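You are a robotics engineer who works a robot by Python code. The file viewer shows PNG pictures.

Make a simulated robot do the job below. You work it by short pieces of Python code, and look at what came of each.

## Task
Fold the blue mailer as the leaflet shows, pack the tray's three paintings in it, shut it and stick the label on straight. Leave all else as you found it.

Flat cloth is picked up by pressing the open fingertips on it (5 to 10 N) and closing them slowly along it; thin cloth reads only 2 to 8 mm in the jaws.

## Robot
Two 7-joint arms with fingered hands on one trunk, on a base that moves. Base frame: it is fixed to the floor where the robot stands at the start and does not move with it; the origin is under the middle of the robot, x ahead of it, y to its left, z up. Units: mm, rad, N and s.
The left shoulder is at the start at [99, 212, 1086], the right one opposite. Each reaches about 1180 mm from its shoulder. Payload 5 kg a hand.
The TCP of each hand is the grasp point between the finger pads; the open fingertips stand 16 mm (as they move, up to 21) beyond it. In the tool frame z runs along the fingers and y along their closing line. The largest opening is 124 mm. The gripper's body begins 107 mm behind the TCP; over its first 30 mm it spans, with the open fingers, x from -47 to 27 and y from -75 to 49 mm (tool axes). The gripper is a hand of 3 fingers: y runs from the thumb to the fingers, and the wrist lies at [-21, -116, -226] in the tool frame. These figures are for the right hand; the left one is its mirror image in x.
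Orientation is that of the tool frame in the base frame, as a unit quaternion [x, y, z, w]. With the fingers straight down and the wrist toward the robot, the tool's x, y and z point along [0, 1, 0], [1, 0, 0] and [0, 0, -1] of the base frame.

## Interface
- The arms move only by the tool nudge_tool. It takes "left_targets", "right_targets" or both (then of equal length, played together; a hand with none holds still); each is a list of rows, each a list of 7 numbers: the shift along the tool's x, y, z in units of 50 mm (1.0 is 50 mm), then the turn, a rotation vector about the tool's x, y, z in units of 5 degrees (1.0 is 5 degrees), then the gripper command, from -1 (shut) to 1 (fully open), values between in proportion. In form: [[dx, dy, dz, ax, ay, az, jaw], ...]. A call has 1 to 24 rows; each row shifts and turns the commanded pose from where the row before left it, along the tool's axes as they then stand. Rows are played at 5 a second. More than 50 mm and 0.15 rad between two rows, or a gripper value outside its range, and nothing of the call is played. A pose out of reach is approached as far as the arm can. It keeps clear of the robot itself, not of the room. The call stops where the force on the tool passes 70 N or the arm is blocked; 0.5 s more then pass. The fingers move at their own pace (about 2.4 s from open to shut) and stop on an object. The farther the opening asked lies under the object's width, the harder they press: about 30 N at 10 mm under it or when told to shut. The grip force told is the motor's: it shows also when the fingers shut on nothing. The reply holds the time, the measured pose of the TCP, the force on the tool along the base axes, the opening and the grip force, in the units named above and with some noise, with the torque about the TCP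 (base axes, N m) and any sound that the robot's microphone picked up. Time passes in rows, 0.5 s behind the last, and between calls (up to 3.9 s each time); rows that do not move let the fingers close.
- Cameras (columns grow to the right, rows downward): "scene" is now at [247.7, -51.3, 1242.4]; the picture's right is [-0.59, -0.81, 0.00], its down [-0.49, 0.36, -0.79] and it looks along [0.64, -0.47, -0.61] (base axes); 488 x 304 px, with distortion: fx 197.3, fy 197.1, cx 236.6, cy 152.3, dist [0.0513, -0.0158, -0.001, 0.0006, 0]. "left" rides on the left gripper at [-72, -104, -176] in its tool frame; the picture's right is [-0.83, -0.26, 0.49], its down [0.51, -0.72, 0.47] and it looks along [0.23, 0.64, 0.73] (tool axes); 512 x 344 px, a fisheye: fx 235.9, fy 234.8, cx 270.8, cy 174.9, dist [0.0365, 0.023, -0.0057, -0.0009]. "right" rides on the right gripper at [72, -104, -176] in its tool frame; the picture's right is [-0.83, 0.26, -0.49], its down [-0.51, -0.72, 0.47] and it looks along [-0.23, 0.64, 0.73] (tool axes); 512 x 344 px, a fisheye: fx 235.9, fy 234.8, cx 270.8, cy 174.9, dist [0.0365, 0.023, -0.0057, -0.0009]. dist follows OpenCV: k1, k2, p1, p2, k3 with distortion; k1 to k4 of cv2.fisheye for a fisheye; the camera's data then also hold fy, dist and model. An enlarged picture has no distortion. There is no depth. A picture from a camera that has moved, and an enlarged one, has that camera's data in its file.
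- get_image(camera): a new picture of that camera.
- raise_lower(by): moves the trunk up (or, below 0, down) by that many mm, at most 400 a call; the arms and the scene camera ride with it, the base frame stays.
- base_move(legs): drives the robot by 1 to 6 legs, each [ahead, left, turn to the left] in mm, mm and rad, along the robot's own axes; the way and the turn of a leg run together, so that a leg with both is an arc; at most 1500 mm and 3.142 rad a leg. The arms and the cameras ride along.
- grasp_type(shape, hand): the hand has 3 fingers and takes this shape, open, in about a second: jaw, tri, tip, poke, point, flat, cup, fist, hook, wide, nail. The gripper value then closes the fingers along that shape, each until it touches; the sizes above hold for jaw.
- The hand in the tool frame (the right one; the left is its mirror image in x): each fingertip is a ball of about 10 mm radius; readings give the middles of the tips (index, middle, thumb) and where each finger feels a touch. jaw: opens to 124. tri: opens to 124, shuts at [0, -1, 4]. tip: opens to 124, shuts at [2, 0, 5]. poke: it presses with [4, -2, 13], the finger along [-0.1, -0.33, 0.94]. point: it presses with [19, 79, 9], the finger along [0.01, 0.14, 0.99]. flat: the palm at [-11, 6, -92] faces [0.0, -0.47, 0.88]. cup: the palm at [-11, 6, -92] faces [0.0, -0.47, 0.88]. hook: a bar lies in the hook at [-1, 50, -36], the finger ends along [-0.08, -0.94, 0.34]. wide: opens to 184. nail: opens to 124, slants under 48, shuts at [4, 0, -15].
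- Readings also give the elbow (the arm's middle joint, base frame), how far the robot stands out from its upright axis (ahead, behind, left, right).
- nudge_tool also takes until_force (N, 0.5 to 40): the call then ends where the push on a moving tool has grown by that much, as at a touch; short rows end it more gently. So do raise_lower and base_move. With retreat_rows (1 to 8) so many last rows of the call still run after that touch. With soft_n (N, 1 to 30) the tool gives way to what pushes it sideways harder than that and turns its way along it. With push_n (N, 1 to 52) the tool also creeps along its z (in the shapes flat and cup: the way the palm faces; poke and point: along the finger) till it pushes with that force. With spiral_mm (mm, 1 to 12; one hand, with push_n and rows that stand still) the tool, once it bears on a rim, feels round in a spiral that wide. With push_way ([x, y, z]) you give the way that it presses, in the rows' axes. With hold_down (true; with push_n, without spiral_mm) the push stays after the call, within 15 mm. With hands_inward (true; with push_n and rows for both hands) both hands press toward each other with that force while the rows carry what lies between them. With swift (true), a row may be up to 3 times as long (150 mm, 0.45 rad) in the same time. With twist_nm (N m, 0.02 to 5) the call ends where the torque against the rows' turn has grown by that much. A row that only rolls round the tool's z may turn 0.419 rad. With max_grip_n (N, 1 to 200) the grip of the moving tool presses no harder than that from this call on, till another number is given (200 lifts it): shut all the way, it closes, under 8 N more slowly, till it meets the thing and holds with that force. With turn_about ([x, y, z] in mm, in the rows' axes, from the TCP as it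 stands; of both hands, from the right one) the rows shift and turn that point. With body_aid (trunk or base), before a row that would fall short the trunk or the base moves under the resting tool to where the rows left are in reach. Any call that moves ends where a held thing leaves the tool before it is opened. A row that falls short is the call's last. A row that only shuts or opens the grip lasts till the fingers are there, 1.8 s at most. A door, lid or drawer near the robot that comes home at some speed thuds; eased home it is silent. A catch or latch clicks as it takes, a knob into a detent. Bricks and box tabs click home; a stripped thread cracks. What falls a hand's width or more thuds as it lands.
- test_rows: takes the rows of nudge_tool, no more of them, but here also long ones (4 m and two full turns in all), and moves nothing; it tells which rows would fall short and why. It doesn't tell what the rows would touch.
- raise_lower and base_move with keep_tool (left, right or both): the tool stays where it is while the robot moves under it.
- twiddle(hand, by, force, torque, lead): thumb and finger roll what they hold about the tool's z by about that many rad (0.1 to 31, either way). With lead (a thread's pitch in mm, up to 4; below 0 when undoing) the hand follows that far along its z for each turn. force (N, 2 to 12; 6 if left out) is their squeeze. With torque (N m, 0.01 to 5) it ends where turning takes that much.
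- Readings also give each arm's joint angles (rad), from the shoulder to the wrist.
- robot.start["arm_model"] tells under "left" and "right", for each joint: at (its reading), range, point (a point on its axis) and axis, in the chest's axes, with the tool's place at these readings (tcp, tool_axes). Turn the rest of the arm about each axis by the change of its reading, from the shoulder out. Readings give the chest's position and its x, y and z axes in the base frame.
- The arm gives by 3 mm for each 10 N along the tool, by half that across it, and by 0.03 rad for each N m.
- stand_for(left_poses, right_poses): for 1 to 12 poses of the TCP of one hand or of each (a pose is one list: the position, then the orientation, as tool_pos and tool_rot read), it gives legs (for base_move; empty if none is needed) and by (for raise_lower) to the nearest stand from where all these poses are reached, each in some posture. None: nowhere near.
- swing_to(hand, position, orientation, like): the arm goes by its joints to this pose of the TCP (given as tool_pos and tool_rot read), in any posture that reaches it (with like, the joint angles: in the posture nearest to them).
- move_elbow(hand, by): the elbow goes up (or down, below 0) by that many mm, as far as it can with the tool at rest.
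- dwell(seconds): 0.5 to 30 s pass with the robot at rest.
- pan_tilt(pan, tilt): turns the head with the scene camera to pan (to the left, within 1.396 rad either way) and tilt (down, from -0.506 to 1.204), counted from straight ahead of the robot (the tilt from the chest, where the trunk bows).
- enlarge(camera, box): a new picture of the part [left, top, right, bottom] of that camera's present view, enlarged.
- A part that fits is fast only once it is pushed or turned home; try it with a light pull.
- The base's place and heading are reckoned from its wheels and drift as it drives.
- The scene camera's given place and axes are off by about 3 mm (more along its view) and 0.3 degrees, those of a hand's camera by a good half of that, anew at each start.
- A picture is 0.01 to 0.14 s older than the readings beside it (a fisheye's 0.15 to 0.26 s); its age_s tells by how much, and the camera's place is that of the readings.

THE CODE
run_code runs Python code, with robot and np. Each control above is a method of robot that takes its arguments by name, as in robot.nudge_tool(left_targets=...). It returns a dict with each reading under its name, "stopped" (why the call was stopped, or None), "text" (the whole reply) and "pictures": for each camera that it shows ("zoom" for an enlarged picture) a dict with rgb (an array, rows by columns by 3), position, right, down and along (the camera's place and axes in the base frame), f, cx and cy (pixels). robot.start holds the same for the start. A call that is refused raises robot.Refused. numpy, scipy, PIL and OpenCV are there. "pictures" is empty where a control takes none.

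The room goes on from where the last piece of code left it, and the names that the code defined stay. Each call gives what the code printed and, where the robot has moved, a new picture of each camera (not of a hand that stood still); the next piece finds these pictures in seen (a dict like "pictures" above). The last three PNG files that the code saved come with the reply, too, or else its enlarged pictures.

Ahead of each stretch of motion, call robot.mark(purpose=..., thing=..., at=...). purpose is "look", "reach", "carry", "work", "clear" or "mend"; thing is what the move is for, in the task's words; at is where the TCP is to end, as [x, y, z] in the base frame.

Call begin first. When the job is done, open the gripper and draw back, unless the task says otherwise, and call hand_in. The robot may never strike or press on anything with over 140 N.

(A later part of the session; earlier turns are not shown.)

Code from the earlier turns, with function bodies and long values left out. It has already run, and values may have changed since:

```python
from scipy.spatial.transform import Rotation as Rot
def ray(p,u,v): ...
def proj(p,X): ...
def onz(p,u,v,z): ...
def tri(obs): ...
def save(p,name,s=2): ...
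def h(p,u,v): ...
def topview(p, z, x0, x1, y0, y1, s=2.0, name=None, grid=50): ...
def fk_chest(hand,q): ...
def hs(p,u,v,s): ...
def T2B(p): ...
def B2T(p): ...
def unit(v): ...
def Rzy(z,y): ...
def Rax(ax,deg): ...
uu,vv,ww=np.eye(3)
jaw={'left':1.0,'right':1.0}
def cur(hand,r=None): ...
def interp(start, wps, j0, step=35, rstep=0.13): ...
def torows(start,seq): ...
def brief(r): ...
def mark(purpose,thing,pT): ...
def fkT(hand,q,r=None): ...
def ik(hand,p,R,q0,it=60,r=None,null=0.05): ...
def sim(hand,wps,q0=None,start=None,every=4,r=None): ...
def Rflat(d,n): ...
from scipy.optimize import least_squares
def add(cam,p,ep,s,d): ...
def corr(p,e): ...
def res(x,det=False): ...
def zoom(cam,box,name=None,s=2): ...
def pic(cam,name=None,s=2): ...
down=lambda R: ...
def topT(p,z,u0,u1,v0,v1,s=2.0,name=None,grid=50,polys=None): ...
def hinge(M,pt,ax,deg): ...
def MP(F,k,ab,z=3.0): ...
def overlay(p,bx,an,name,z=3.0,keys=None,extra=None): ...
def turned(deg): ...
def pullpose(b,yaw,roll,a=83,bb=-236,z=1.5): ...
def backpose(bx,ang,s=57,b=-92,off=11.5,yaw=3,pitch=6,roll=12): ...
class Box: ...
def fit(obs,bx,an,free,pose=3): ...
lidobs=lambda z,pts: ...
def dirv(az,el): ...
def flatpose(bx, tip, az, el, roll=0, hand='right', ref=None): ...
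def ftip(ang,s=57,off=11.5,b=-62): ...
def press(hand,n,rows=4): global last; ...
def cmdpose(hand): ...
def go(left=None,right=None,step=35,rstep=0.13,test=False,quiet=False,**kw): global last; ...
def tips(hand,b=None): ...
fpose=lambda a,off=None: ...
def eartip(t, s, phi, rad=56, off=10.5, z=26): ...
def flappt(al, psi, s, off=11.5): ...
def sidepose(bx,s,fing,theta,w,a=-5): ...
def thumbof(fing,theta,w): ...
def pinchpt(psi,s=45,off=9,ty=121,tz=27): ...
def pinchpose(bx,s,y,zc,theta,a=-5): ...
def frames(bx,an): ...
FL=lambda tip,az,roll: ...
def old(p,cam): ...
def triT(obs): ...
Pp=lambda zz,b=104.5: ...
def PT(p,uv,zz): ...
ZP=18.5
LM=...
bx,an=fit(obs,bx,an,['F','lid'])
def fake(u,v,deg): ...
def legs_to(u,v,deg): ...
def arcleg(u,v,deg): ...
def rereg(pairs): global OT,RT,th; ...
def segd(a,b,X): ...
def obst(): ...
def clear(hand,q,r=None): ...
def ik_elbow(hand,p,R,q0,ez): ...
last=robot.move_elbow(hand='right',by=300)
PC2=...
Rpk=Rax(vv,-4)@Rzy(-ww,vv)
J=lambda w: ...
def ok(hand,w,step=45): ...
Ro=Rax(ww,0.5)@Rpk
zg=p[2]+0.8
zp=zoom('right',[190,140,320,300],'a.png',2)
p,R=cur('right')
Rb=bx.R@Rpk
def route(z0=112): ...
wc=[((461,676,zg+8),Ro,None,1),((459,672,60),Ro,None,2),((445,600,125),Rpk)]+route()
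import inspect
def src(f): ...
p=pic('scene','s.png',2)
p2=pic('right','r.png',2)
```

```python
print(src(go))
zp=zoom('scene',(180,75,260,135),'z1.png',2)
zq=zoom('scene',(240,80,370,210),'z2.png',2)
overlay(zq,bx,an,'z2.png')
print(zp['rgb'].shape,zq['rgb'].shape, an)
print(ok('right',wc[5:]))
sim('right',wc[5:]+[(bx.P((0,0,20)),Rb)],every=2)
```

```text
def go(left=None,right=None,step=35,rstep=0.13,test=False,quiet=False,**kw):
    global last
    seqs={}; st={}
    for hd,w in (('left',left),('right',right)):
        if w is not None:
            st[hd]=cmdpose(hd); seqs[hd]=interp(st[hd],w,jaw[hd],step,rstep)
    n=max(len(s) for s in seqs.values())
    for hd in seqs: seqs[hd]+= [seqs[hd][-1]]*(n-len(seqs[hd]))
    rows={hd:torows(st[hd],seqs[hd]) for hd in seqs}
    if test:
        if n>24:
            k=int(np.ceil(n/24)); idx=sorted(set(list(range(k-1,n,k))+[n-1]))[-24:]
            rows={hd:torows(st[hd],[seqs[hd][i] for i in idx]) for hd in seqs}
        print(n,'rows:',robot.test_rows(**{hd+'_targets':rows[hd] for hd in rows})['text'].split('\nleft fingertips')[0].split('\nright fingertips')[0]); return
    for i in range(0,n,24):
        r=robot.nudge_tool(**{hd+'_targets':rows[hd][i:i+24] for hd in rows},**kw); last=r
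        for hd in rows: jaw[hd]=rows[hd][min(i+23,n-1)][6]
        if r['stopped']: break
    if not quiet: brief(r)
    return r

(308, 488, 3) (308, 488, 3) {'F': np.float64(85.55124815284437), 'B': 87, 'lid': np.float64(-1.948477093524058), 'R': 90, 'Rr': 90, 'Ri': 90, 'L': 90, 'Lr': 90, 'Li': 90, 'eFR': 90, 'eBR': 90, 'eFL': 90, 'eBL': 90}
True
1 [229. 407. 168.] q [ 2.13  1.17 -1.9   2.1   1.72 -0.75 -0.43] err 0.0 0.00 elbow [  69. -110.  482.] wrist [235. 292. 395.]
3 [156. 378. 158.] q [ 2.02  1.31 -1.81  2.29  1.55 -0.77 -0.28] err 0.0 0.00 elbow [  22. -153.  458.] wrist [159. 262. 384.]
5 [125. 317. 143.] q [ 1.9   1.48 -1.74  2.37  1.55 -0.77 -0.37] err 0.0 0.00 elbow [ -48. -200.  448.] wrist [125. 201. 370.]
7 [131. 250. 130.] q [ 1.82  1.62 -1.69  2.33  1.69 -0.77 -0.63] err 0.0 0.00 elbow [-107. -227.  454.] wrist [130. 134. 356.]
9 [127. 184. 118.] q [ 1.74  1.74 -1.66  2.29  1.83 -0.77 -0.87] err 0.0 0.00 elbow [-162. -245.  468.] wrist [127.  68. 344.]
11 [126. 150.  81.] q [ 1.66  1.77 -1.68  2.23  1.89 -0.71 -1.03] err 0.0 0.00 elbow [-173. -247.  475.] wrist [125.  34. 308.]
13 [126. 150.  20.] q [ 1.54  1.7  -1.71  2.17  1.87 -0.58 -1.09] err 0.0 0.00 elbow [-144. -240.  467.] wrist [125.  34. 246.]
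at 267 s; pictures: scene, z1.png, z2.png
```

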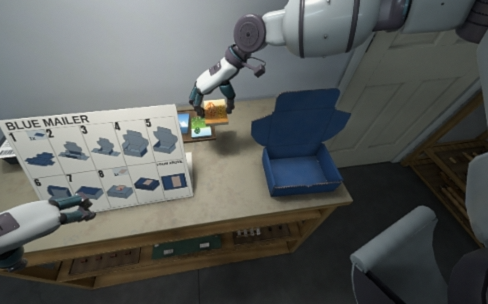

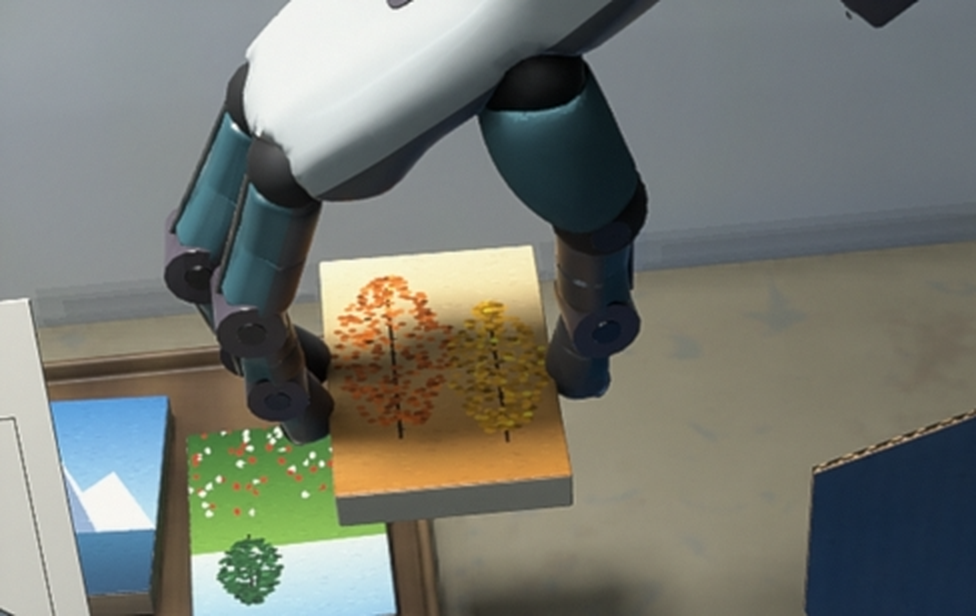

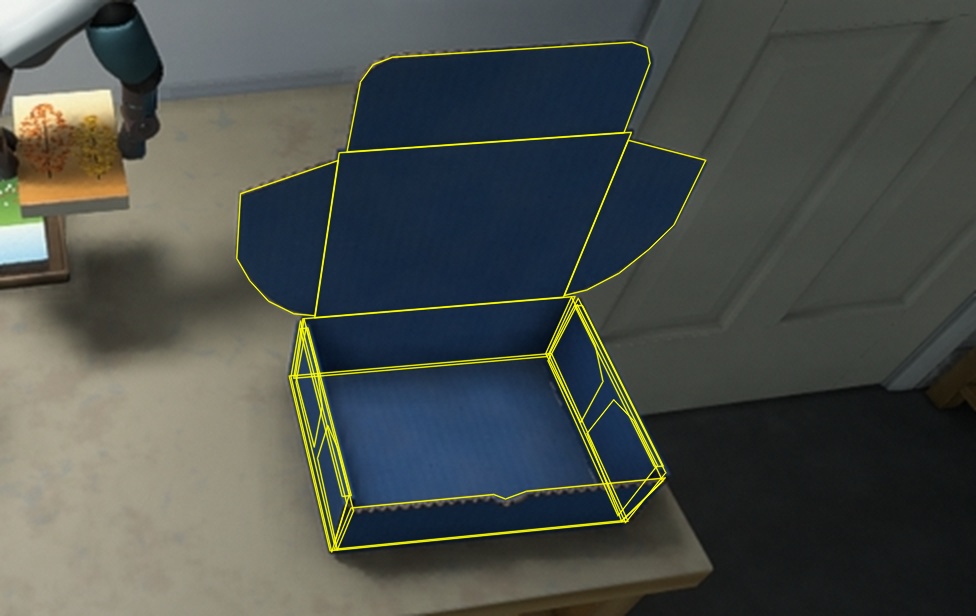

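```python
def fitpaint(obs,x0,size=(120,80),prior=None):
    # obs: (pic, uv, (su,sv,dz)) corner signs
    def f(x):
        R=Rot.from_rotvec(np.radians(x[3:6])).as_matrix(); out=[]
        for p,uv,(su,sv,dz) in obs:
            X=x[:3]+R@np.array([su*size[0]/2,sv*size[1]/2,dz]); s=p['s']
            out+=list((proj(p,[T2B(X)])[0]+.5)*s-.5-np.array(uv))
        out+=list((x-x0)*np.array(prior if prior is not None else [.01,.01,.01,.3,.3,.01]))
        return np.array(out)
    so=least_squares(f,np.array(x0,float)); print(np.round(so.x,1),np.round(f(so.x)[:2*len(obs)])); return so.x
x0=np.array([315,411,176,0,0,0.])
xo=fitpaint([(zp,(320,262),(1,1,0)),(zp,(532,246),(1,-1,0)),(zp,(572,476),(-1,-1,0)),(zp,(337,496),(-1,1,0)),(zp,(340,526),(-1,1,-12)),(zp,(573,504),(-1,-1,-12))],x0,prior=[.01,.01,1,.3,.3,.01])
xo=fitpaint([(zp,(320,262),(1,1,0)),(zp,(532,246),(1,-1,0)),(zp,(572,476),(-1,-1,0)),(zp,(337,496),(-1,1,0)),(zp,(340,526),(-1,1,-12)),(zp,(573,504),(-1,-1,-12)),(p2,(471,335),(-1,1,0)),(p2,(398,465),(-1,-1,0))],x0,prior=[.01,.01,.01,.1,.1,.01])
tips('right')
```

```text
[325.1 408.8 163.2   0.8  -0.5  -0.7] [-7. -0.  7. -2.  8. -1. -8.  2. -7. -1.  8. -1.]
[316.9 409.2 169.8  -0.3   0.5  -1.3] [ -7.   2.  10.  -1.   8.  -1. -13.   3. -11.   1.   8.  -1.  -0.  -0.  -1.   9.]
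at 267 s; pictures: none, as the robot has not moved
```

```python
ob=[(zp,(320,262),(1,1,0)),(zp,(532,246),(1,-1,0)),(zp,(572,476),(-1,-1,0)),(zp,(337,496),(-1,1,0)),(zp,(340,526),(-1,1,-12)),(zp,(573,504),(-1,-1,-12)),(p2,(471,335),(-1,1,0)),(p2,(398,465),(-1,-1,0))]
for sz in [(120,75),(115,75),(110,75),(105,75),(115,73)]:
    print(sz); fitpaint(ob,x0,size=sz,prior=[.01,.01,.01,.1,.1,.01])
```

```text
(120, 75)
[315.6 409.2 171.1   0.5   0.7  -1. ] [-1.  0.  2. -0.  2. -1. -4.  1. -3. -1.  1. -0. -3.  0.  0.  3.]
(115, 75)
[313.1 409.3 172.8   0.5  -1.2  -1. ] [-2.  1.  3. -0.  2. -0. -4.  1. -3. -1.  1. -1. -4.  0.  0.  3.]
(110, 75)
[310.6 409.3 174.6   0.5  -3.3  -1. ] [-3.  1.  4. -0.  1.  0. -4.  1. -3. -2.  1. -1. -4.  1. -0.  3.]
(105, 75)
[307.9 409.4 176.4   0.4  -5.7  -1. ] [-4.  1.  5. -0.  1.  1. -4.  2. -3. -3.  1. -2. -4.  1. -0.  3.]
(115, 73)
[312.7 409.2 173.2   0.8  -1.1  -0.9] [ 0. -0.  0.  0. -1. -0. -1.  0.  1. -2. -2. -0. -5.  1.  0.  1.]
at 267 s; pictures: none, as the robot has not moved
```

```python
w=[((190,405,165),Rpk),((122,350,150),Rb),(bx.P((-2,100,128)),Rb),(bx.P((-2,20,112)),Rb),(bx.P((-1,2,85)),Rb),(bx.P((0,2,32)),Rb,None,3)]
if ok('right',w):
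    mark('carry','orange painting',bx.P((0,2,19)))
    r=go(right=w)
    if not r['stopped']:
        r=go(right=[(bx.P((0,2,15)),Rb,None,5)],until_force=2.5)
print(bx.inv(cur('right')[0]))
zq=zoom('scene',(240,80,370,210),'z2.png',2); p2=pic('right','r.png',2)
```

```text
t=270.5 stopped=None
 l p=[-29.3 785.  154.6] z=[ 0.2   0.26 -0.94] y=[ 0.7  -0.71 -0.05] F=[-0.2 -0.3  1.1] w=110.1 g=0.1 q=[ 0.61  1.22 -0.34  2.5   1.07 -1.14 -0.24]
 r p=[125.9 154.2  33.9] z=[ 0.07  0.   -1.  ] y=[0.05 1.   0.01] F=[0.6 1.  1.1] w=68.2 g=6.6 q=[ 2.12  1.74 -2.21  2.18  1.8  -0.69 -1.04]
  | right_touch: [[8.0, 35.4, 4.3], [-16.4, 35.9, 4.9], [0.6, -38.2, 3.6]]
  | right joints allow a turn about the tool's z of: [1.571, -3.142]
t=272.0 stopped=stopped in row 5 (right hand): the force on the tool changed by as much as was asked; the commanded pose now lies on the row's line, as far along as the tool got
 l p=[-29.8 785.3 152.7] z=[ 0.2   0.26 -0.95] y=[ 0.7  -0.71 -0.05] F=[ 0.4 -0.1 -0.1] w=110.1 g=0.0 q=[ 0.59  1.21 -0.34  2.5   1.06 -1.13 -0.24]
 r p=[124.7 152.9  19.9] z=[ 0.07 -0.   -1.  ] y=[ 0.06  1.   -0.  ] F=[-1.2  0.4  0.6] w=68.3 g=5.8 q=[ 2.07  1.71 -2.23  2.16  1.79 -0.64 -1.04]
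  | right_touch: [[8.7, 37.1, 4.3], [-16.2, 35.9, 5.5], [-0.1, -38.0, 3.9]]
  | right joints allow a turn about the tool's z of: [2.793, -3.142]
  | stopped in row 5 (right hand): the force on the tool changed by as much as was asked; the commanded pose now lies on the row's line, as far along as the tool got
[-1.166  2.598 19.9  ]
at 272 s; pictures: scene, right, z2.png, r.png
```

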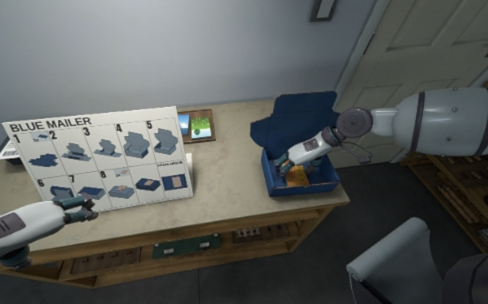

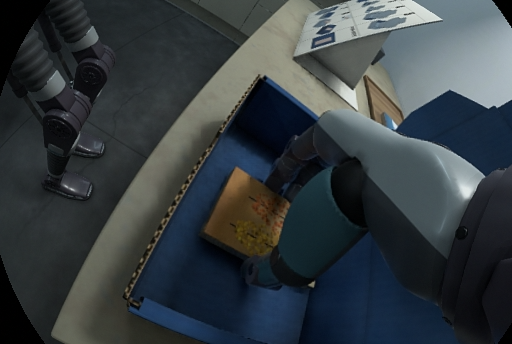

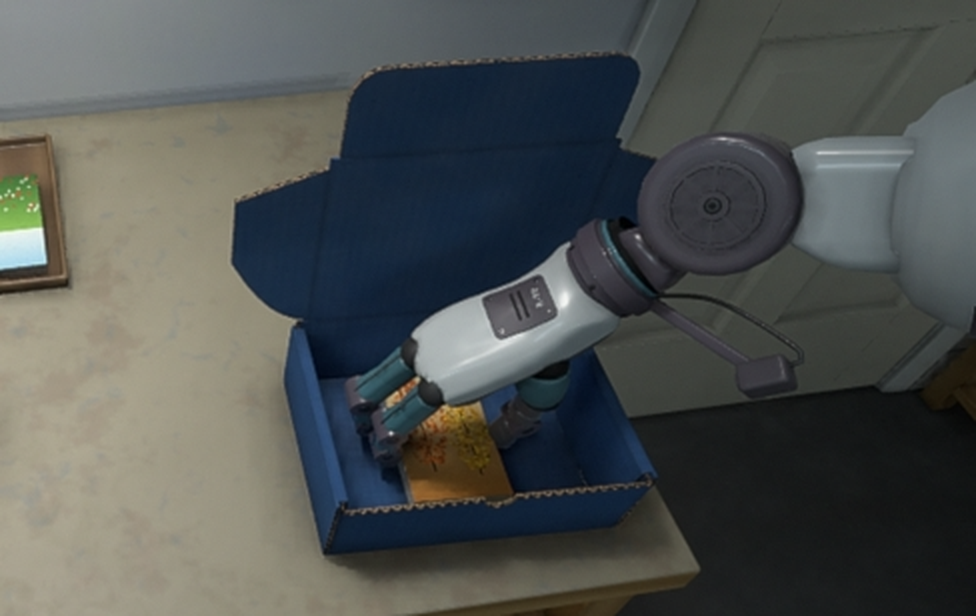

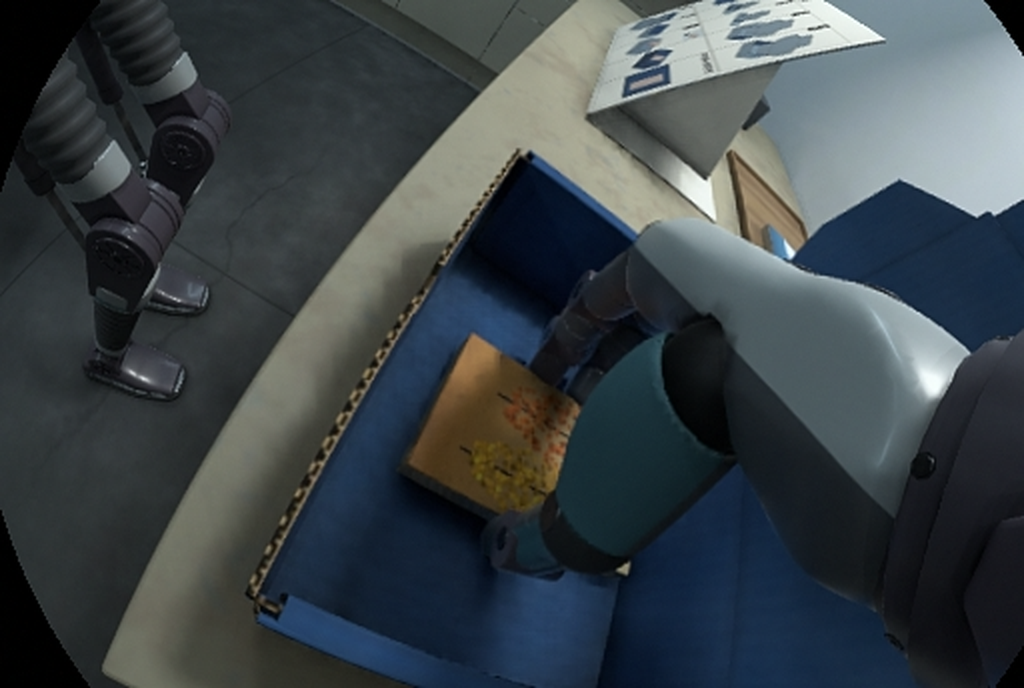

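```python
zt=zoom('scene',(165,100,225,150),'z1.png',2)
print(PC2 if 'PC2' in globals() else None)
print(LM)
print(last['right_elbow'],B2T(last['right_elbow']))
```

```text
{'green': [(374, 405), (197, 682), (590, 822), (690, 551)], 'blue': [(603, 211), (482, 392), (761, 554), (839, 368)], 'orange': [(745, 60), (674, 197), (901, 329), (941, 186)]}
{'corner': array([0.027, 1.16 , 0.   ]), 'standFar': array([287.851, 520.989,   1.5  ]), 'trayNR': array([340.689, 419.821,  12.   ]), 'trayFR': array([535.168, 418.458,  12.   ])}
[460.7, -894.9, 1265.0] [-159.081 -245.982  445.2  ]
at 272 s; pictures: z1.png
```

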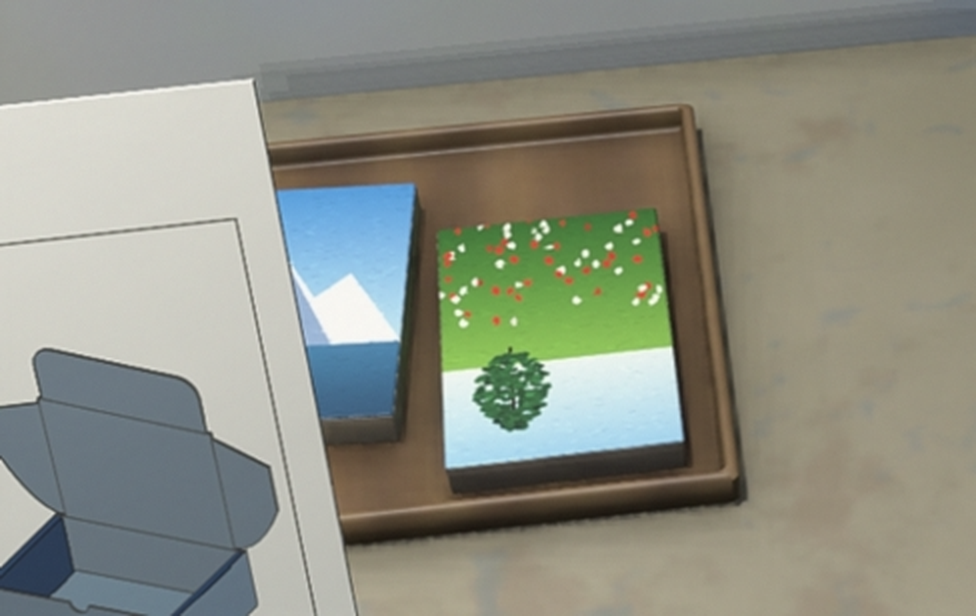

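```python
for nm,pts in [('green',[(437,229),(655,208),(683,441),(446,468)]),('blue',[(415,183),(394,416),(278,190),(324,420)])]:
    print(nm,[np.round(PT(zt,q,17.5),1).tolist() for q in pts])
print('rim',[np.round(PT(zt,q,12),1).tolist() for q in [(692,105),(739,474),(683,112),(728,470),(343,517)]])
for nm in PC2: print(nm,[np.round(PT(zp_,q,17.5),1).tolist() for zp_ in [ZP] for q in PC2[nm]] if False else '')
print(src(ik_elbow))
```

```text
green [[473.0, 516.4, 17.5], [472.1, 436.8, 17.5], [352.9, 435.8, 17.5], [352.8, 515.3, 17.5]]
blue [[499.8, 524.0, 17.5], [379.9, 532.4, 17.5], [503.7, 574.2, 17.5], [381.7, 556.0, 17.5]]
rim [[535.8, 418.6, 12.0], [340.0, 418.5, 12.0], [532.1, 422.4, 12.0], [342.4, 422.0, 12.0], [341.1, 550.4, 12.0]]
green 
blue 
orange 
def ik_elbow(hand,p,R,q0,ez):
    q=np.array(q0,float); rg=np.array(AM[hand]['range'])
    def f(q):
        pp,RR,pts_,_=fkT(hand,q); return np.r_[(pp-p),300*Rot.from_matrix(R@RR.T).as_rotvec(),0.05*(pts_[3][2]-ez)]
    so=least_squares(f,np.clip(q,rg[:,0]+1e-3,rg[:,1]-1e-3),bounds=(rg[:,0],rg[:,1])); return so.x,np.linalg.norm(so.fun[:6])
at 272 s; pictures: none, as the robot has not moved
```

```python
def simc(hand,wps,q0=None,start=None,every=2,r=None):
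    q=np.array(q0 if q0 is not None else last[hand+'_joint angles']); seq=interp(start or cur(hand),wps,1,45,0.15)
    for i,(p,R,_) in enumerate(seq):
        q,ep,er,pts_=ik(hand,p,R,q,it=16,r=r)
        if i%every==every-1 or i==len(seq)-1 or ep>4: print(i,np.round(p),'q',np.round(q,2),'err %.1f'%ep,clear(hand,q,r))
    return q
Rbl=Rax(ww,-4)@Rpk
pc,Rc=cur('right')
back=[(bx.P((-2,3,85)),Rb,None),(bx.P((-2,25,115)),Rb),(bx.P((-2,100,128)),Rb),((122,350,150),Rb),((190,405,165),Rpk),((310,412,175),Rpk),((400,470,165),Rpk),((436,565,110),Rbl),((439,581,60),Rbl)]
q=simc('right',back+[((439,581,22),Rbl)])
```

```text
1 [124. 153.  85.] q [ 1.96  1.77 -1.97  2.22  1.83 -0.76 -0.99] err 0.0 (array([ 28., 334.]), array([-182., -249.,  456.]))
3 [127. 213. 122.] q [ 1.89  1.68 -1.82  2.3   1.74 -0.76 -0.77] err 0.0 (array([ 39., 280.]), array([-140., -238.,  463.]))
5 [127. 284. 135.] q [ 1.83  1.54 -1.73  2.34  1.6  -0.75 -0.5 ] err 0.0 (array([ 45., 215.]), array([ -77., -214.,  458.]))
7 [122. 350. 150.] q [ 1.79  1.4  -1.65  2.37  1.46 -0.78 -0.26] err 0.0 (array([ 66., 159.]), array([ -18., -180.,  448.]))
9 [190. 405. 165.] q [ 1.79  1.22 -1.57  2.18  1.57 -0.84 -0.34] err 0.0 (array([50., 87.]), array([  48., -126.,  437.]))
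11 [270. 410. 172.] q [ 1.77  1.14 -1.5   1.97  1.69 -0.9  -0.51] err 0.0 (array([46., 76.]), array([ 73., -99., 430.]))
13 [340. 431. 172.] q [ 1.75  1.03 -1.45  1.77  1.75 -0.95 -0.61] err 0.0 (array([48., 90.]), array([106., -57., 417.]))
15 [400. 470. 165.] q [ 1.73  0.88 -1.4   1.56  1.76 -0.99 -0.69] err 0.0 (array([ 39., 117.]), array([139.,   1., 401.]))
17 [424. 533. 128.] q [ 1.69  0.74 -1.39  1.43  1.68 -0.95 -0.64] err 0.0 (array([ 12., 121.]), array([161.,  62., 377.]))
19 [438. 573.  85.] q [ 1.64  0.64 -1.38  1.32  1.63 -0.92 -0.64] err 0.0 (array([-18., 122.]), array([168., 106., 350.]))
21 [439. 581.  22.] q [ 1.56  0.59 -1.36  1.24  1.61 -0.87 -0.7 ] err 0.0 (array([-59., 107.]), array([161., 124., 315.]))
at 272 s; pictures: none, as the robot has not moved
```

```python
pc,Rc=cur('right')
w=[(pc+[0,0,0.5],Rb,J(92),3),(pc+[0,0,1],Rb,J(92),1),(bx.P((-3,3,50)),Rb,None,1)]+back[:6]
if ok('right',w):
    mark('clear','orange painting',(310,412,175))
    r=go(right=w,step=42)
print(clear('right',np.array(last['right_joint angles'])))
for ez in (420,450,480,500):
    q,e=ik_elbow('right',np.array((439,581,22.)),Rbl,last['right_joint angles'],ez); print(ez,np.round(q,2),round(e,1),clear('right',q))
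q=simc('right',back[6:]+[((439,581,22),Rbl)])
zq=zoom('scene',(240,80,370,210),'z2.png',2)
```

```text
t=276.1 stopped=None
 l p=[-29.3 785.7 152.3] z=[ 0.2   0.26 -0.95] y=[ 0.7  -0.71 -0.05] F=[0.6 0.1 1. ] w=110.1 g=0.0 q=[ 0.59  1.21 -0.34  2.5   1.06 -1.13 -0.24]
 r p=[310.7 411.7 173.5] z=[ 0.06  0.   -1.  ] y=[-0.  1.  0.] F=[0.2 0.1 0.6] w=92.7 g=0.1 q=[ 2.08  1.08 -1.87  1.86  1.89 -0.78 -0.64]
  | right joints allow a turn about the tool's z of: [3.142, -2.793]
(array([66., 88.]), array([ 95., -77., 489.]))
420 [ 1.87  0.58 -1.92  1.24  2.06 -0.6  -0.8 ] 0.0 (array([ 19., 112.]), array([189., 140., 420.]))
450 [ 1.96  0.54 -2.09  1.24  2.25 -0.53 -0.89] 0.0 (array([ 41., 111.]), array([193., 154., 450.]))
480 [ 2.04  0.5  -2.25  1.24  2.49 -0.47 -1.03] 0.0 (array([ 63., 110.]), array([196., 174., 480.]))
500 [ 2.09  0.46 -2.37  1.24  2.69 -0.43 -1.16] 0.0 (array([ 78., 109.]), array([196., 191., 500.]))
1 [370. 451. 168.] q [ 1.96  0.96 -1.73  1.67  1.9  -0.84 -0.7 ] err 0.0 (array([ 73., 100.]), array([130., -27., 465.]))
3 [412. 502. 147.] q [ 1.88  0.82 -1.64  1.5   1.86 -0.86 -0.69] err 0.0 (array([ 57., 116.]), array([158.,  30., 436.]))
5 [436. 565. 110.] q [ 1.8   0.68 -1.59  1.35  1.78 -0.83 -0.64] err 0.0 (array([ 29., 132.]), array([177.,  94., 405.]))
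7 [439. 581.  60.] q [ 1.71  0.63 -1.54  1.28  1.73 -0.82 -0.67] err 0.0 (array([-10., 115.]), array([176., 116., 368.]))
8 [439. 581.  22.] q [ 1.65  0.61 -1.52  1.24  1.72 -0.79 -0.71] err 0.0 (array([-37., 109.]), array([171., 123., 344.]))
at 276 s; pictures: scene, right, z2.png
```

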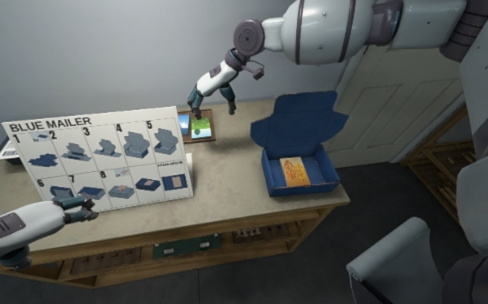

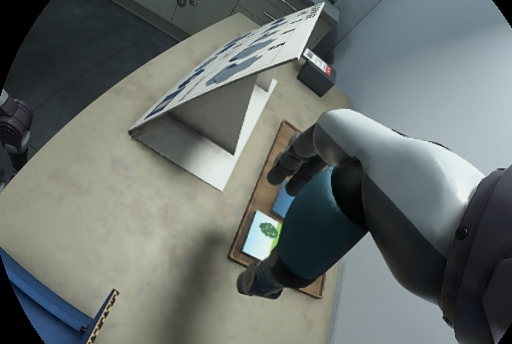

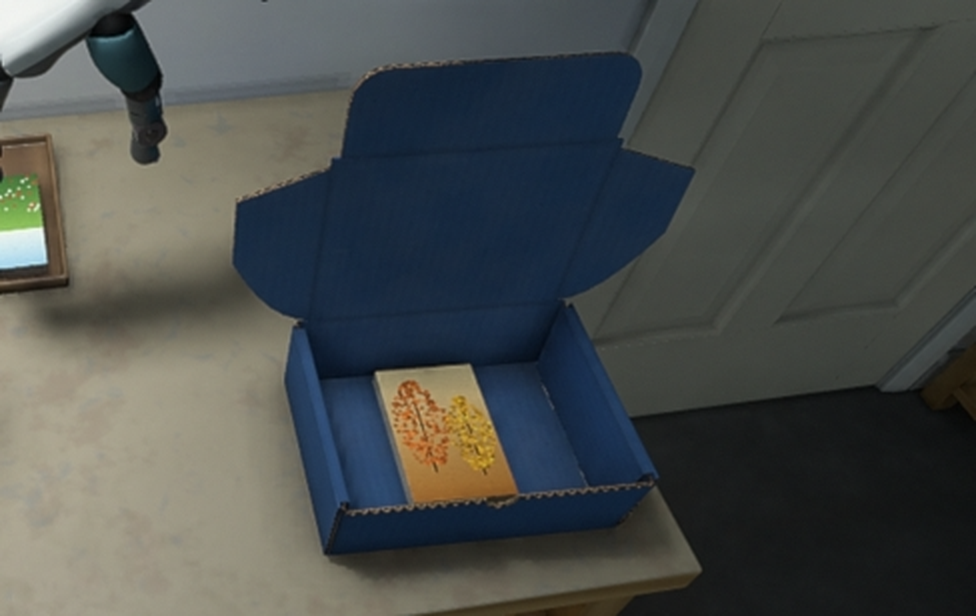

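```python
w=[((400,475,165),Rpk),((436,570,115),Rbl)]
if ok('right',w):
    mark('reach','blue painting',(439,581,29))
    r=go(right=w,step=42)
print(clear('right',np.array(last['right_joint angles'])))
q=simc('right',[((439,581,22),Rbl)])
zt=zoom('scene',(165,90,235,150),'z1.png',2); p2=pic('right','r.png',2)
print(last['right_fingertips'])
```

```text
t=278.4 stopped=None
 l p=[-29.8 785.5 152.7] z=[ 0.2   0.26 -0.95] y=[ 0.7  -0.71 -0.05] F=[ 0.2  0.3 -0.1] w=110.1 g=0.1 q=[ 0.59  1.21 -0.34  2.5   1.06 -1.13 -0.24]
 r p=[433.9 572.8 116.2] z=[ 0.07 -0.01 -1.  ] y=[ 0.06  1.   -0.  ] F=[ 0.   0.  -0.1] w=92.8 g=0.0 q=[ 1.94  0.65 -1.82  1.36  1.95 -0.72 -0.68]
  | right joints allow a turn about the tool's z of: [0.349, -2.269]
(array([ 62., 131.]), array([184., 106., 453.]))
1 [437. 578.  53.] q [ 1.8   0.62 -1.72  1.28  1.86 -0.72 -0.7 ] err 0.0 (array([ 10., 115.]), array([182., 119., 399.]))
2 [439. 581.  22.] q [ 1.74  0.6  -1.67  1.24  1.84 -0.72 -0.73] err 0.0 (array([-16., 111.]), array([179., 127., 373.]))
[[8.3, 55.4, 5.5], [-16.5, 55.1, 5.0], [0.3, -57.1, 3.5]]
at 278 s; pictures: scene, right, z1.png, r.png
```

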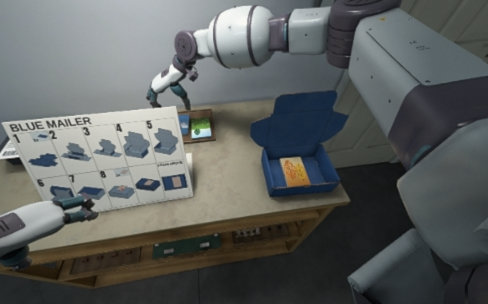

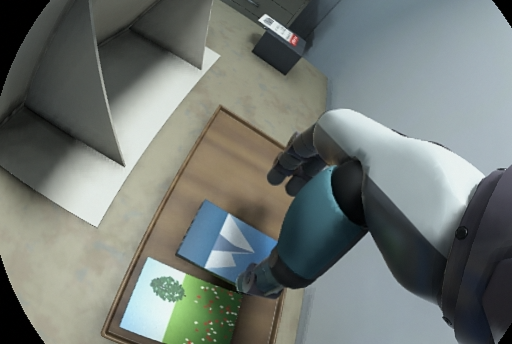

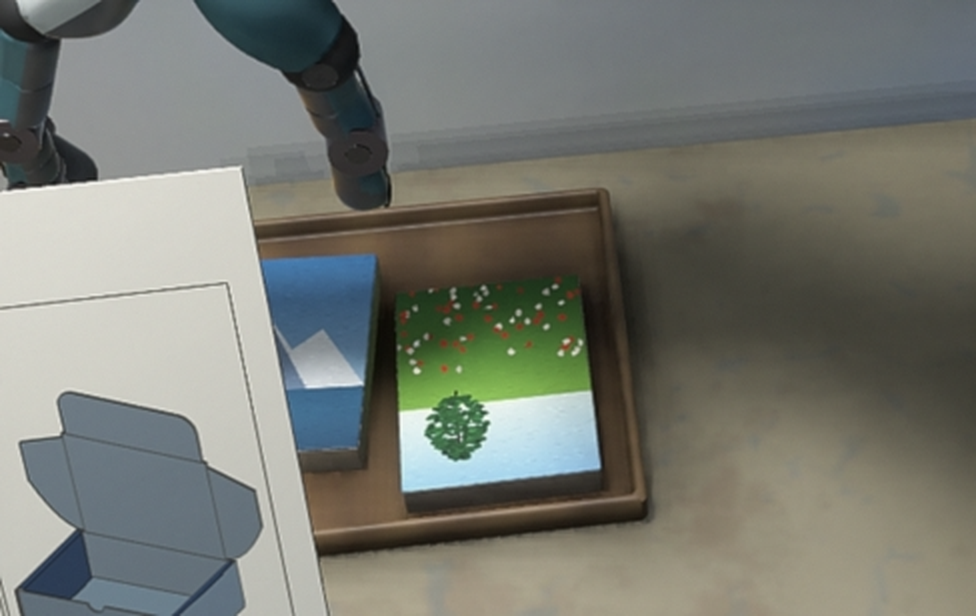

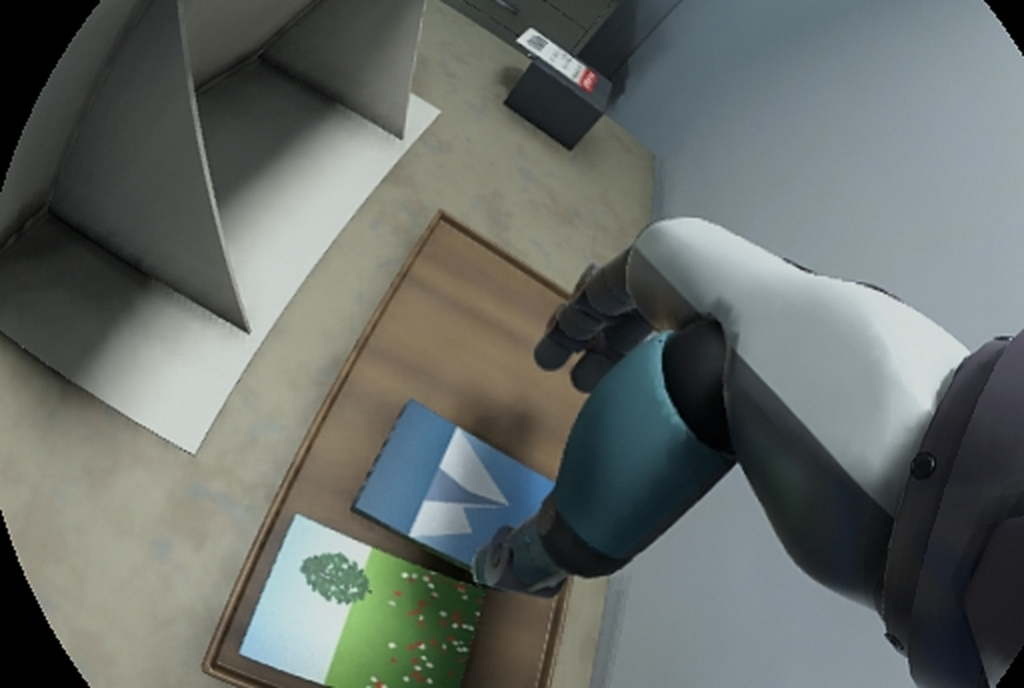

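```python
print([np.round(PT(p2,q,17.5),1).tolist() for q in [(411,399),(354,505),(412,537),(296,514),(371,546),(241,651)]])
print([np.round(PT(zt,q,17.5),1).tolist() for q in [(376,254),(359,448),(396,295),(403,491),(600,469)]])
pc,Rc=cur('right'); thumb=pc+Rc@np.array(last['right_fingertips'][2]); print(thumb)
overlay(zt,bx,an,'z1.png',keys=['base'],extra=[thumb])
```

```text
[[388.6, 612.4, 17.5], [382.2, 534.0, 17.5], [420.8, 530.6, 17.5], [354.6, 515.1, 17.5], [399.9, 516.2, 17.5], [355.9, 436.5, 17.5]]
[[499.8, 524.0, 17.5], [380.2, 532.2, 17.5], [471.2, 515.7, 17.5], [353.4, 514.8, 17.5], [353.2, 435.7, 17.5]]
[430.203 515.844 112.806]
at 278 s; pictures: z1.png
```

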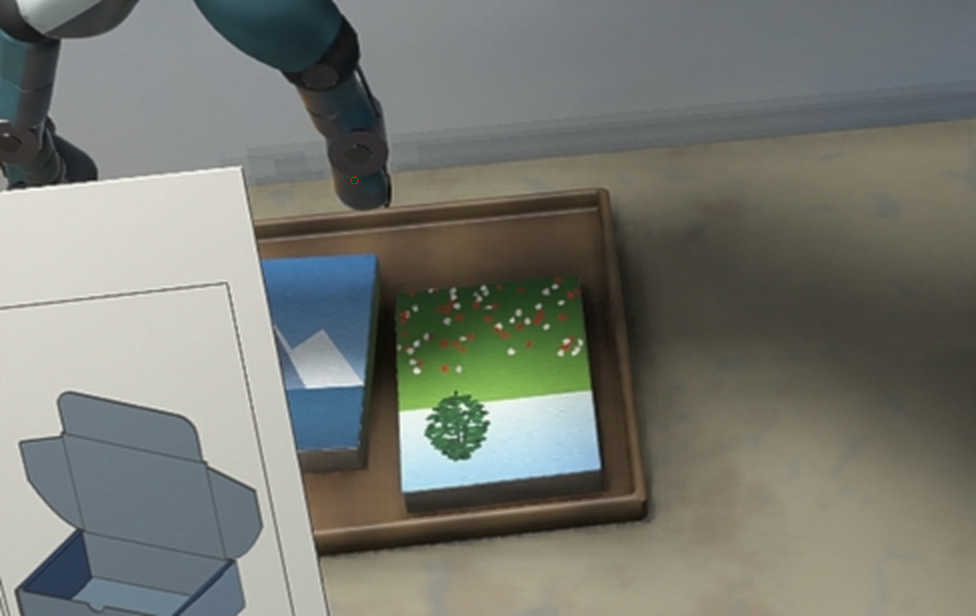

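```python
tt=np.array([0.3,-57.1,3.5])
thp=lambda X,R:np.array(X,float)-R@tt
mark('reach','blue painting',thp((435,526,26),Rbl))
last=robot.move_elbow(hand='right',by=40)
print(clear('right',np.array(last['right_joint angles'])))
r=go(right=[(thp((435,526,36),Rbl),Rbl,None,4)])
print(clear('right',np.array(last['right_joint angles'])))
if not r['stopped']:
    r=go(right=[(thp((435,526,22),Rbl),Rbl,None,5)],until_force=2)
pc,Rc=cur('right'); thumb=pc+Rc@np.array(last['right_fingertips'][2]); print(thumb)
zt=zoom('scene',(165,90,235,150),'z1.png',2); p2=pic('right','r.png',2)
```

```text
(array([ 92., 130.]), array([186., 122., 499.]))
t=281.2 stopped=None
 l p=[-29.5 785.3 152.4] z=[ 0.2   0.26 -0.95] y=[ 0.7  -0.71 -0.05] F=[ 0.4 -0.5  0.3] w=110.1 g=0.0 q=[ 0.6   1.21 -0.34  2.5   1.07 -1.13 -0.24]
 r p=[439.6 582.2  38.7] z=[ 0.07 -0.01 -1.  ] y=[0.07 1.   0.  ] F=[ 0.   0.4 -0.2] w=92.8 g=0.1 q=[ 1.96  0.57 -2.02  1.26  2.15 -0.57 -0.82]
  | right joints allow a turn about the tool's z of: [0.349, -1.571]
(array([ 42., 112.]), array([191., 145., 447.]))
t=282.4 stopped=stopped in row 4 (right hand): the force on the tool changed by as much as was asked; the commanded pose now lies on the row's line, as far along as the tool got
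 l p=[-29.6 785.2 152.5] z=[ 0.2   0.26 -0.95] y=[ 0.7  -0.71 -0.05] F=[ 0.4  0.5 -0.3] w=110.1 g=0.1 q=[ 0.6   1.21 -0.34  2.5   1.07 -1.13 -0.24]
 r p=[439.8 582.6  34.1] z=[ 0.07 -0.01 -1.  ] y=[ 0.07  1.   -0.  ] F=[ 0.  -1.4 -0.5] w=92.8 g=0.1 q=[ 1.95  0.57 -2.01  1.26  2.14 -0.57 -0.82]
  | right_touch: [-, -, [5.0, -65.2, 15.2]]
  | right joints allow a turn about the tool's z of: [0.349, -1.396]
  | stopped in row 4 (right hand): the force on the tool changed by as much as was asked; the commanded pose now lies on the row's line, as far along as the tool got
[436.312 524.553  29.645]
at 282 s; pictures: scene, right, z1.png, r.png
```

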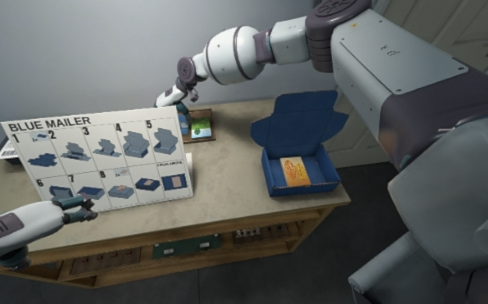

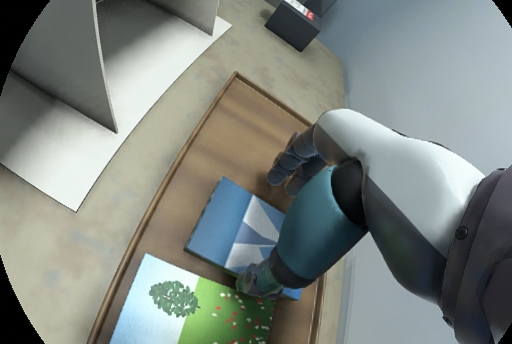

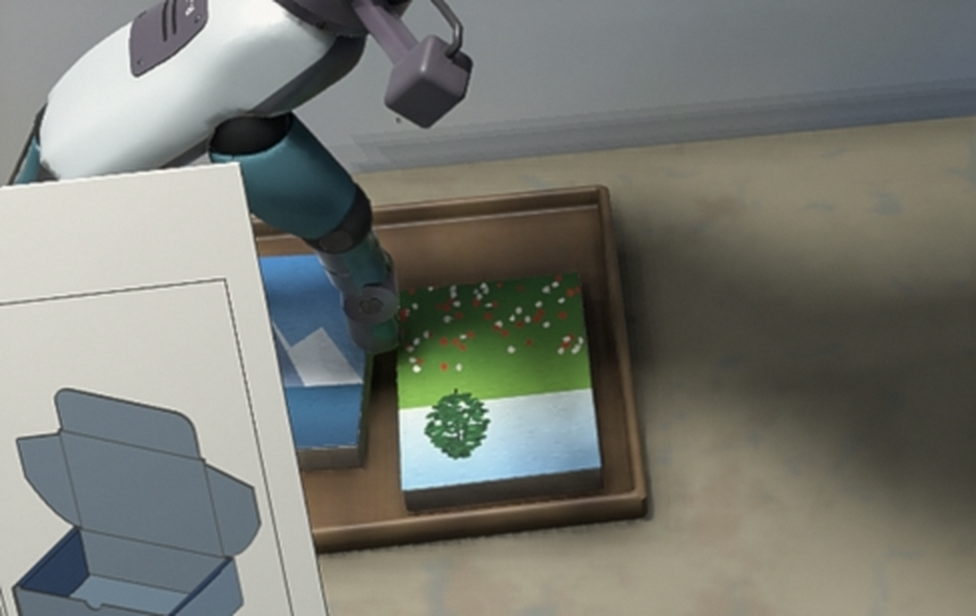

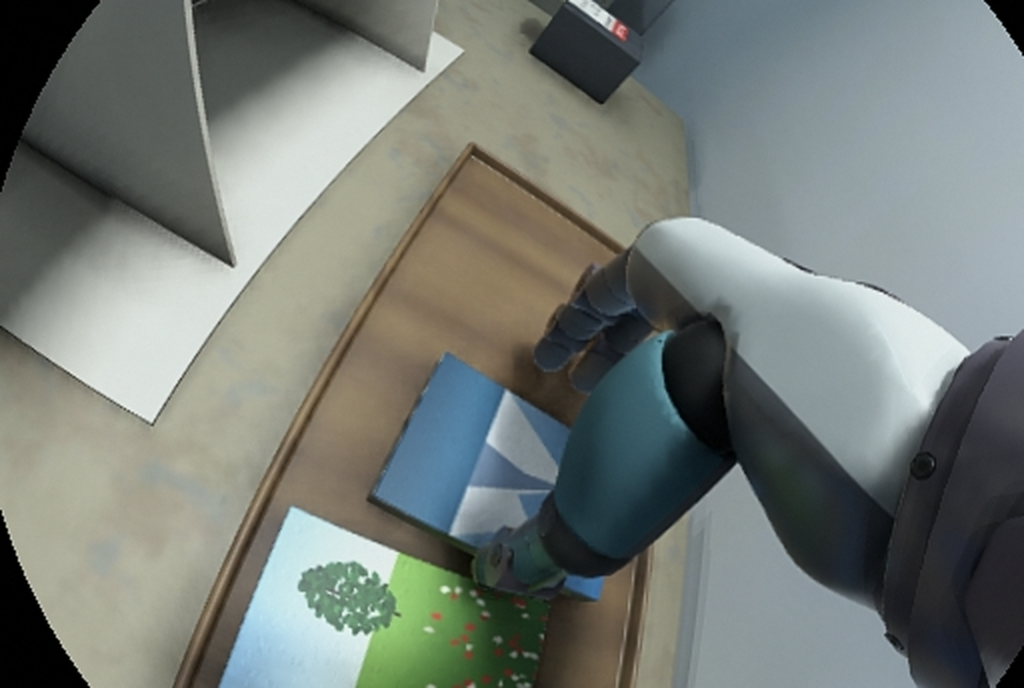

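```python
pc,Rc=cur('right'); yb=Rbl[:,1]
mark('work','blue painting',pc+yb*19+[0,0,-4])
r=go(right=[(pc+yb*3,Rbl,None,1),(pc+yb*4,Rbl,None,2),(pc+yb*19,Rbl,None,5)],push_n=3,push_way=down(Rbl))
pc,Rc=cur('right'); thumb=pc+Rc@np.array(last['right_fingertips'][2]); print(thumb)
zt=zoom('scene',(165,90,235,150),'z1.png',2); p2=pic('right','r.png',2)
```

```text
t=284.5 stopped=None
 l p=[-29.9 785.1 152.7] z=[ 0.2   0.26 -0.95] y=[ 0.7  -0.71 -0.05] F=[0.6 0.4 0.4] w=110.1 g=0.1 q=[ 0.6   1.21 -0.34  2.5   1.07 -1.13 -0.24]
 r p=[441.3 600.2  30.9] z=[ 0.07 -0.01 -1.  ] y=[ 0.07  1.   -0.01] F=[ 0.2 -0.7  2.5] w=88.6 g=0.0 q=[ 1.93  0.53 -2.    1.22  2.14 -0.58 -0.81]
  | right_touch: [-, -, [-0.4, -56.3, 12.5]]
  | right joints allow a turn about the tool's z of: [0.349, -1.222]
[437.977 543.57   27.48 ]
at 285 s; pictures: scene, right, z1.png, r.png
```

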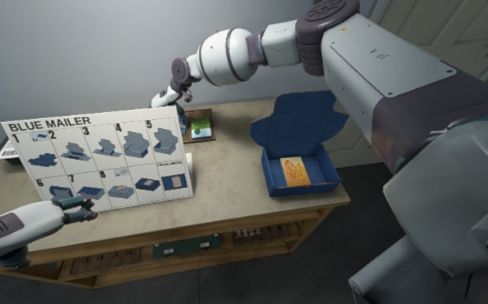

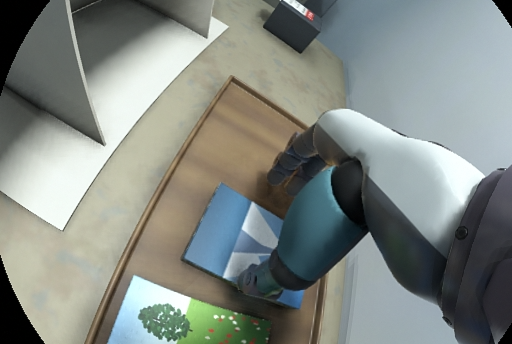

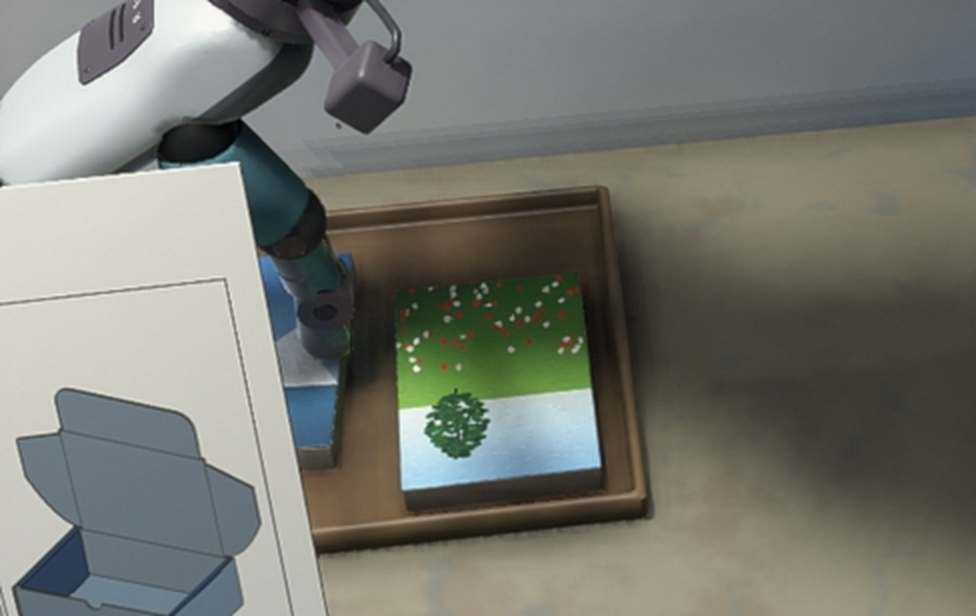

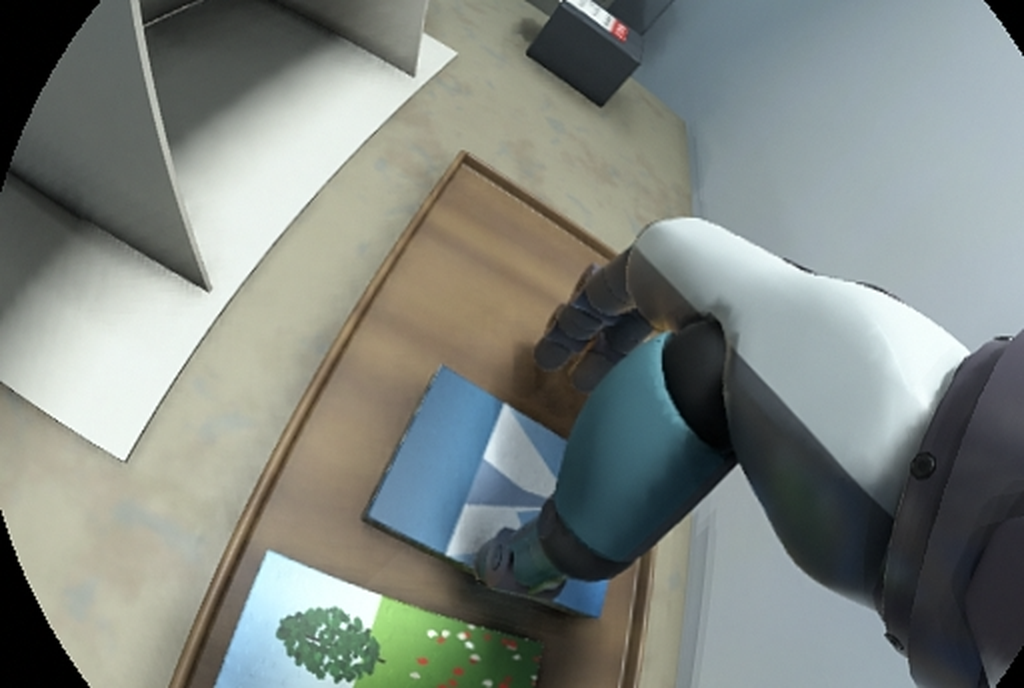

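```python
print([np.round(PT(p2,q,17.5),1).tolist() for q in [(442,365),(365,514),(600,617),(267,549)]])
print([np.round(PT(zt,q,17.5),1).tolist() for q in [(352,253),(332,447)]])
pc,Rc=cmdpose('right')
mark('work','blue painting',pc+yb*9)
r=go(right=[(pc+yb*9,Rbl,None,3)],push_n=3,push_way=down(Rbl))
pc,Rc=cur('right'); thumb=pc+Rc@np.array(last['right_fingertips'][2]); print(thumb)
zt=zoom('scene',(165,90,235,150),'z1.png',2); p2=pic('right','r.png',2)
```

```text
[[389.1, 621.9, 17.5], [382.5, 542.7, 17.5], [503.6, 534.4, 17.5], [353.4, 514.8, 17.5]]
[[500.5, 534.3, 17.5], [381.3, 542.7, 17.5]]
t=285.6 stopped=None
 l p=[-30.  785.  152.8] z=[ 0.2   0.26 -0.95] y=[ 0.7  -0.71 -0.05] F=[ 0.1 -0.2 -0.2] w=110.1 g=0.1 q=[ 0.6   1.21 -0.34  2.5   1.07 -1.13 -0.24]
 r p=[440.9 609.9  31.4] z=[ 0.07 -0.01 -1.  ] y=[ 0.06  1.   -0.  ] F=[ 0.3 -1.4  3.5] w=93.2 g=0.1 q=[ 1.92  0.52 -1.98  1.2   2.14 -0.59 -0.82]
  | right_touch: [-, -, [-0.5, -56.8, 12.9]]
  | right joints allow a turn about the tool's z of: [0.349, -1.222]
[437.415 553.247  27.616]
at 286 s; pictures: scene, right, z1.png, r.png
```

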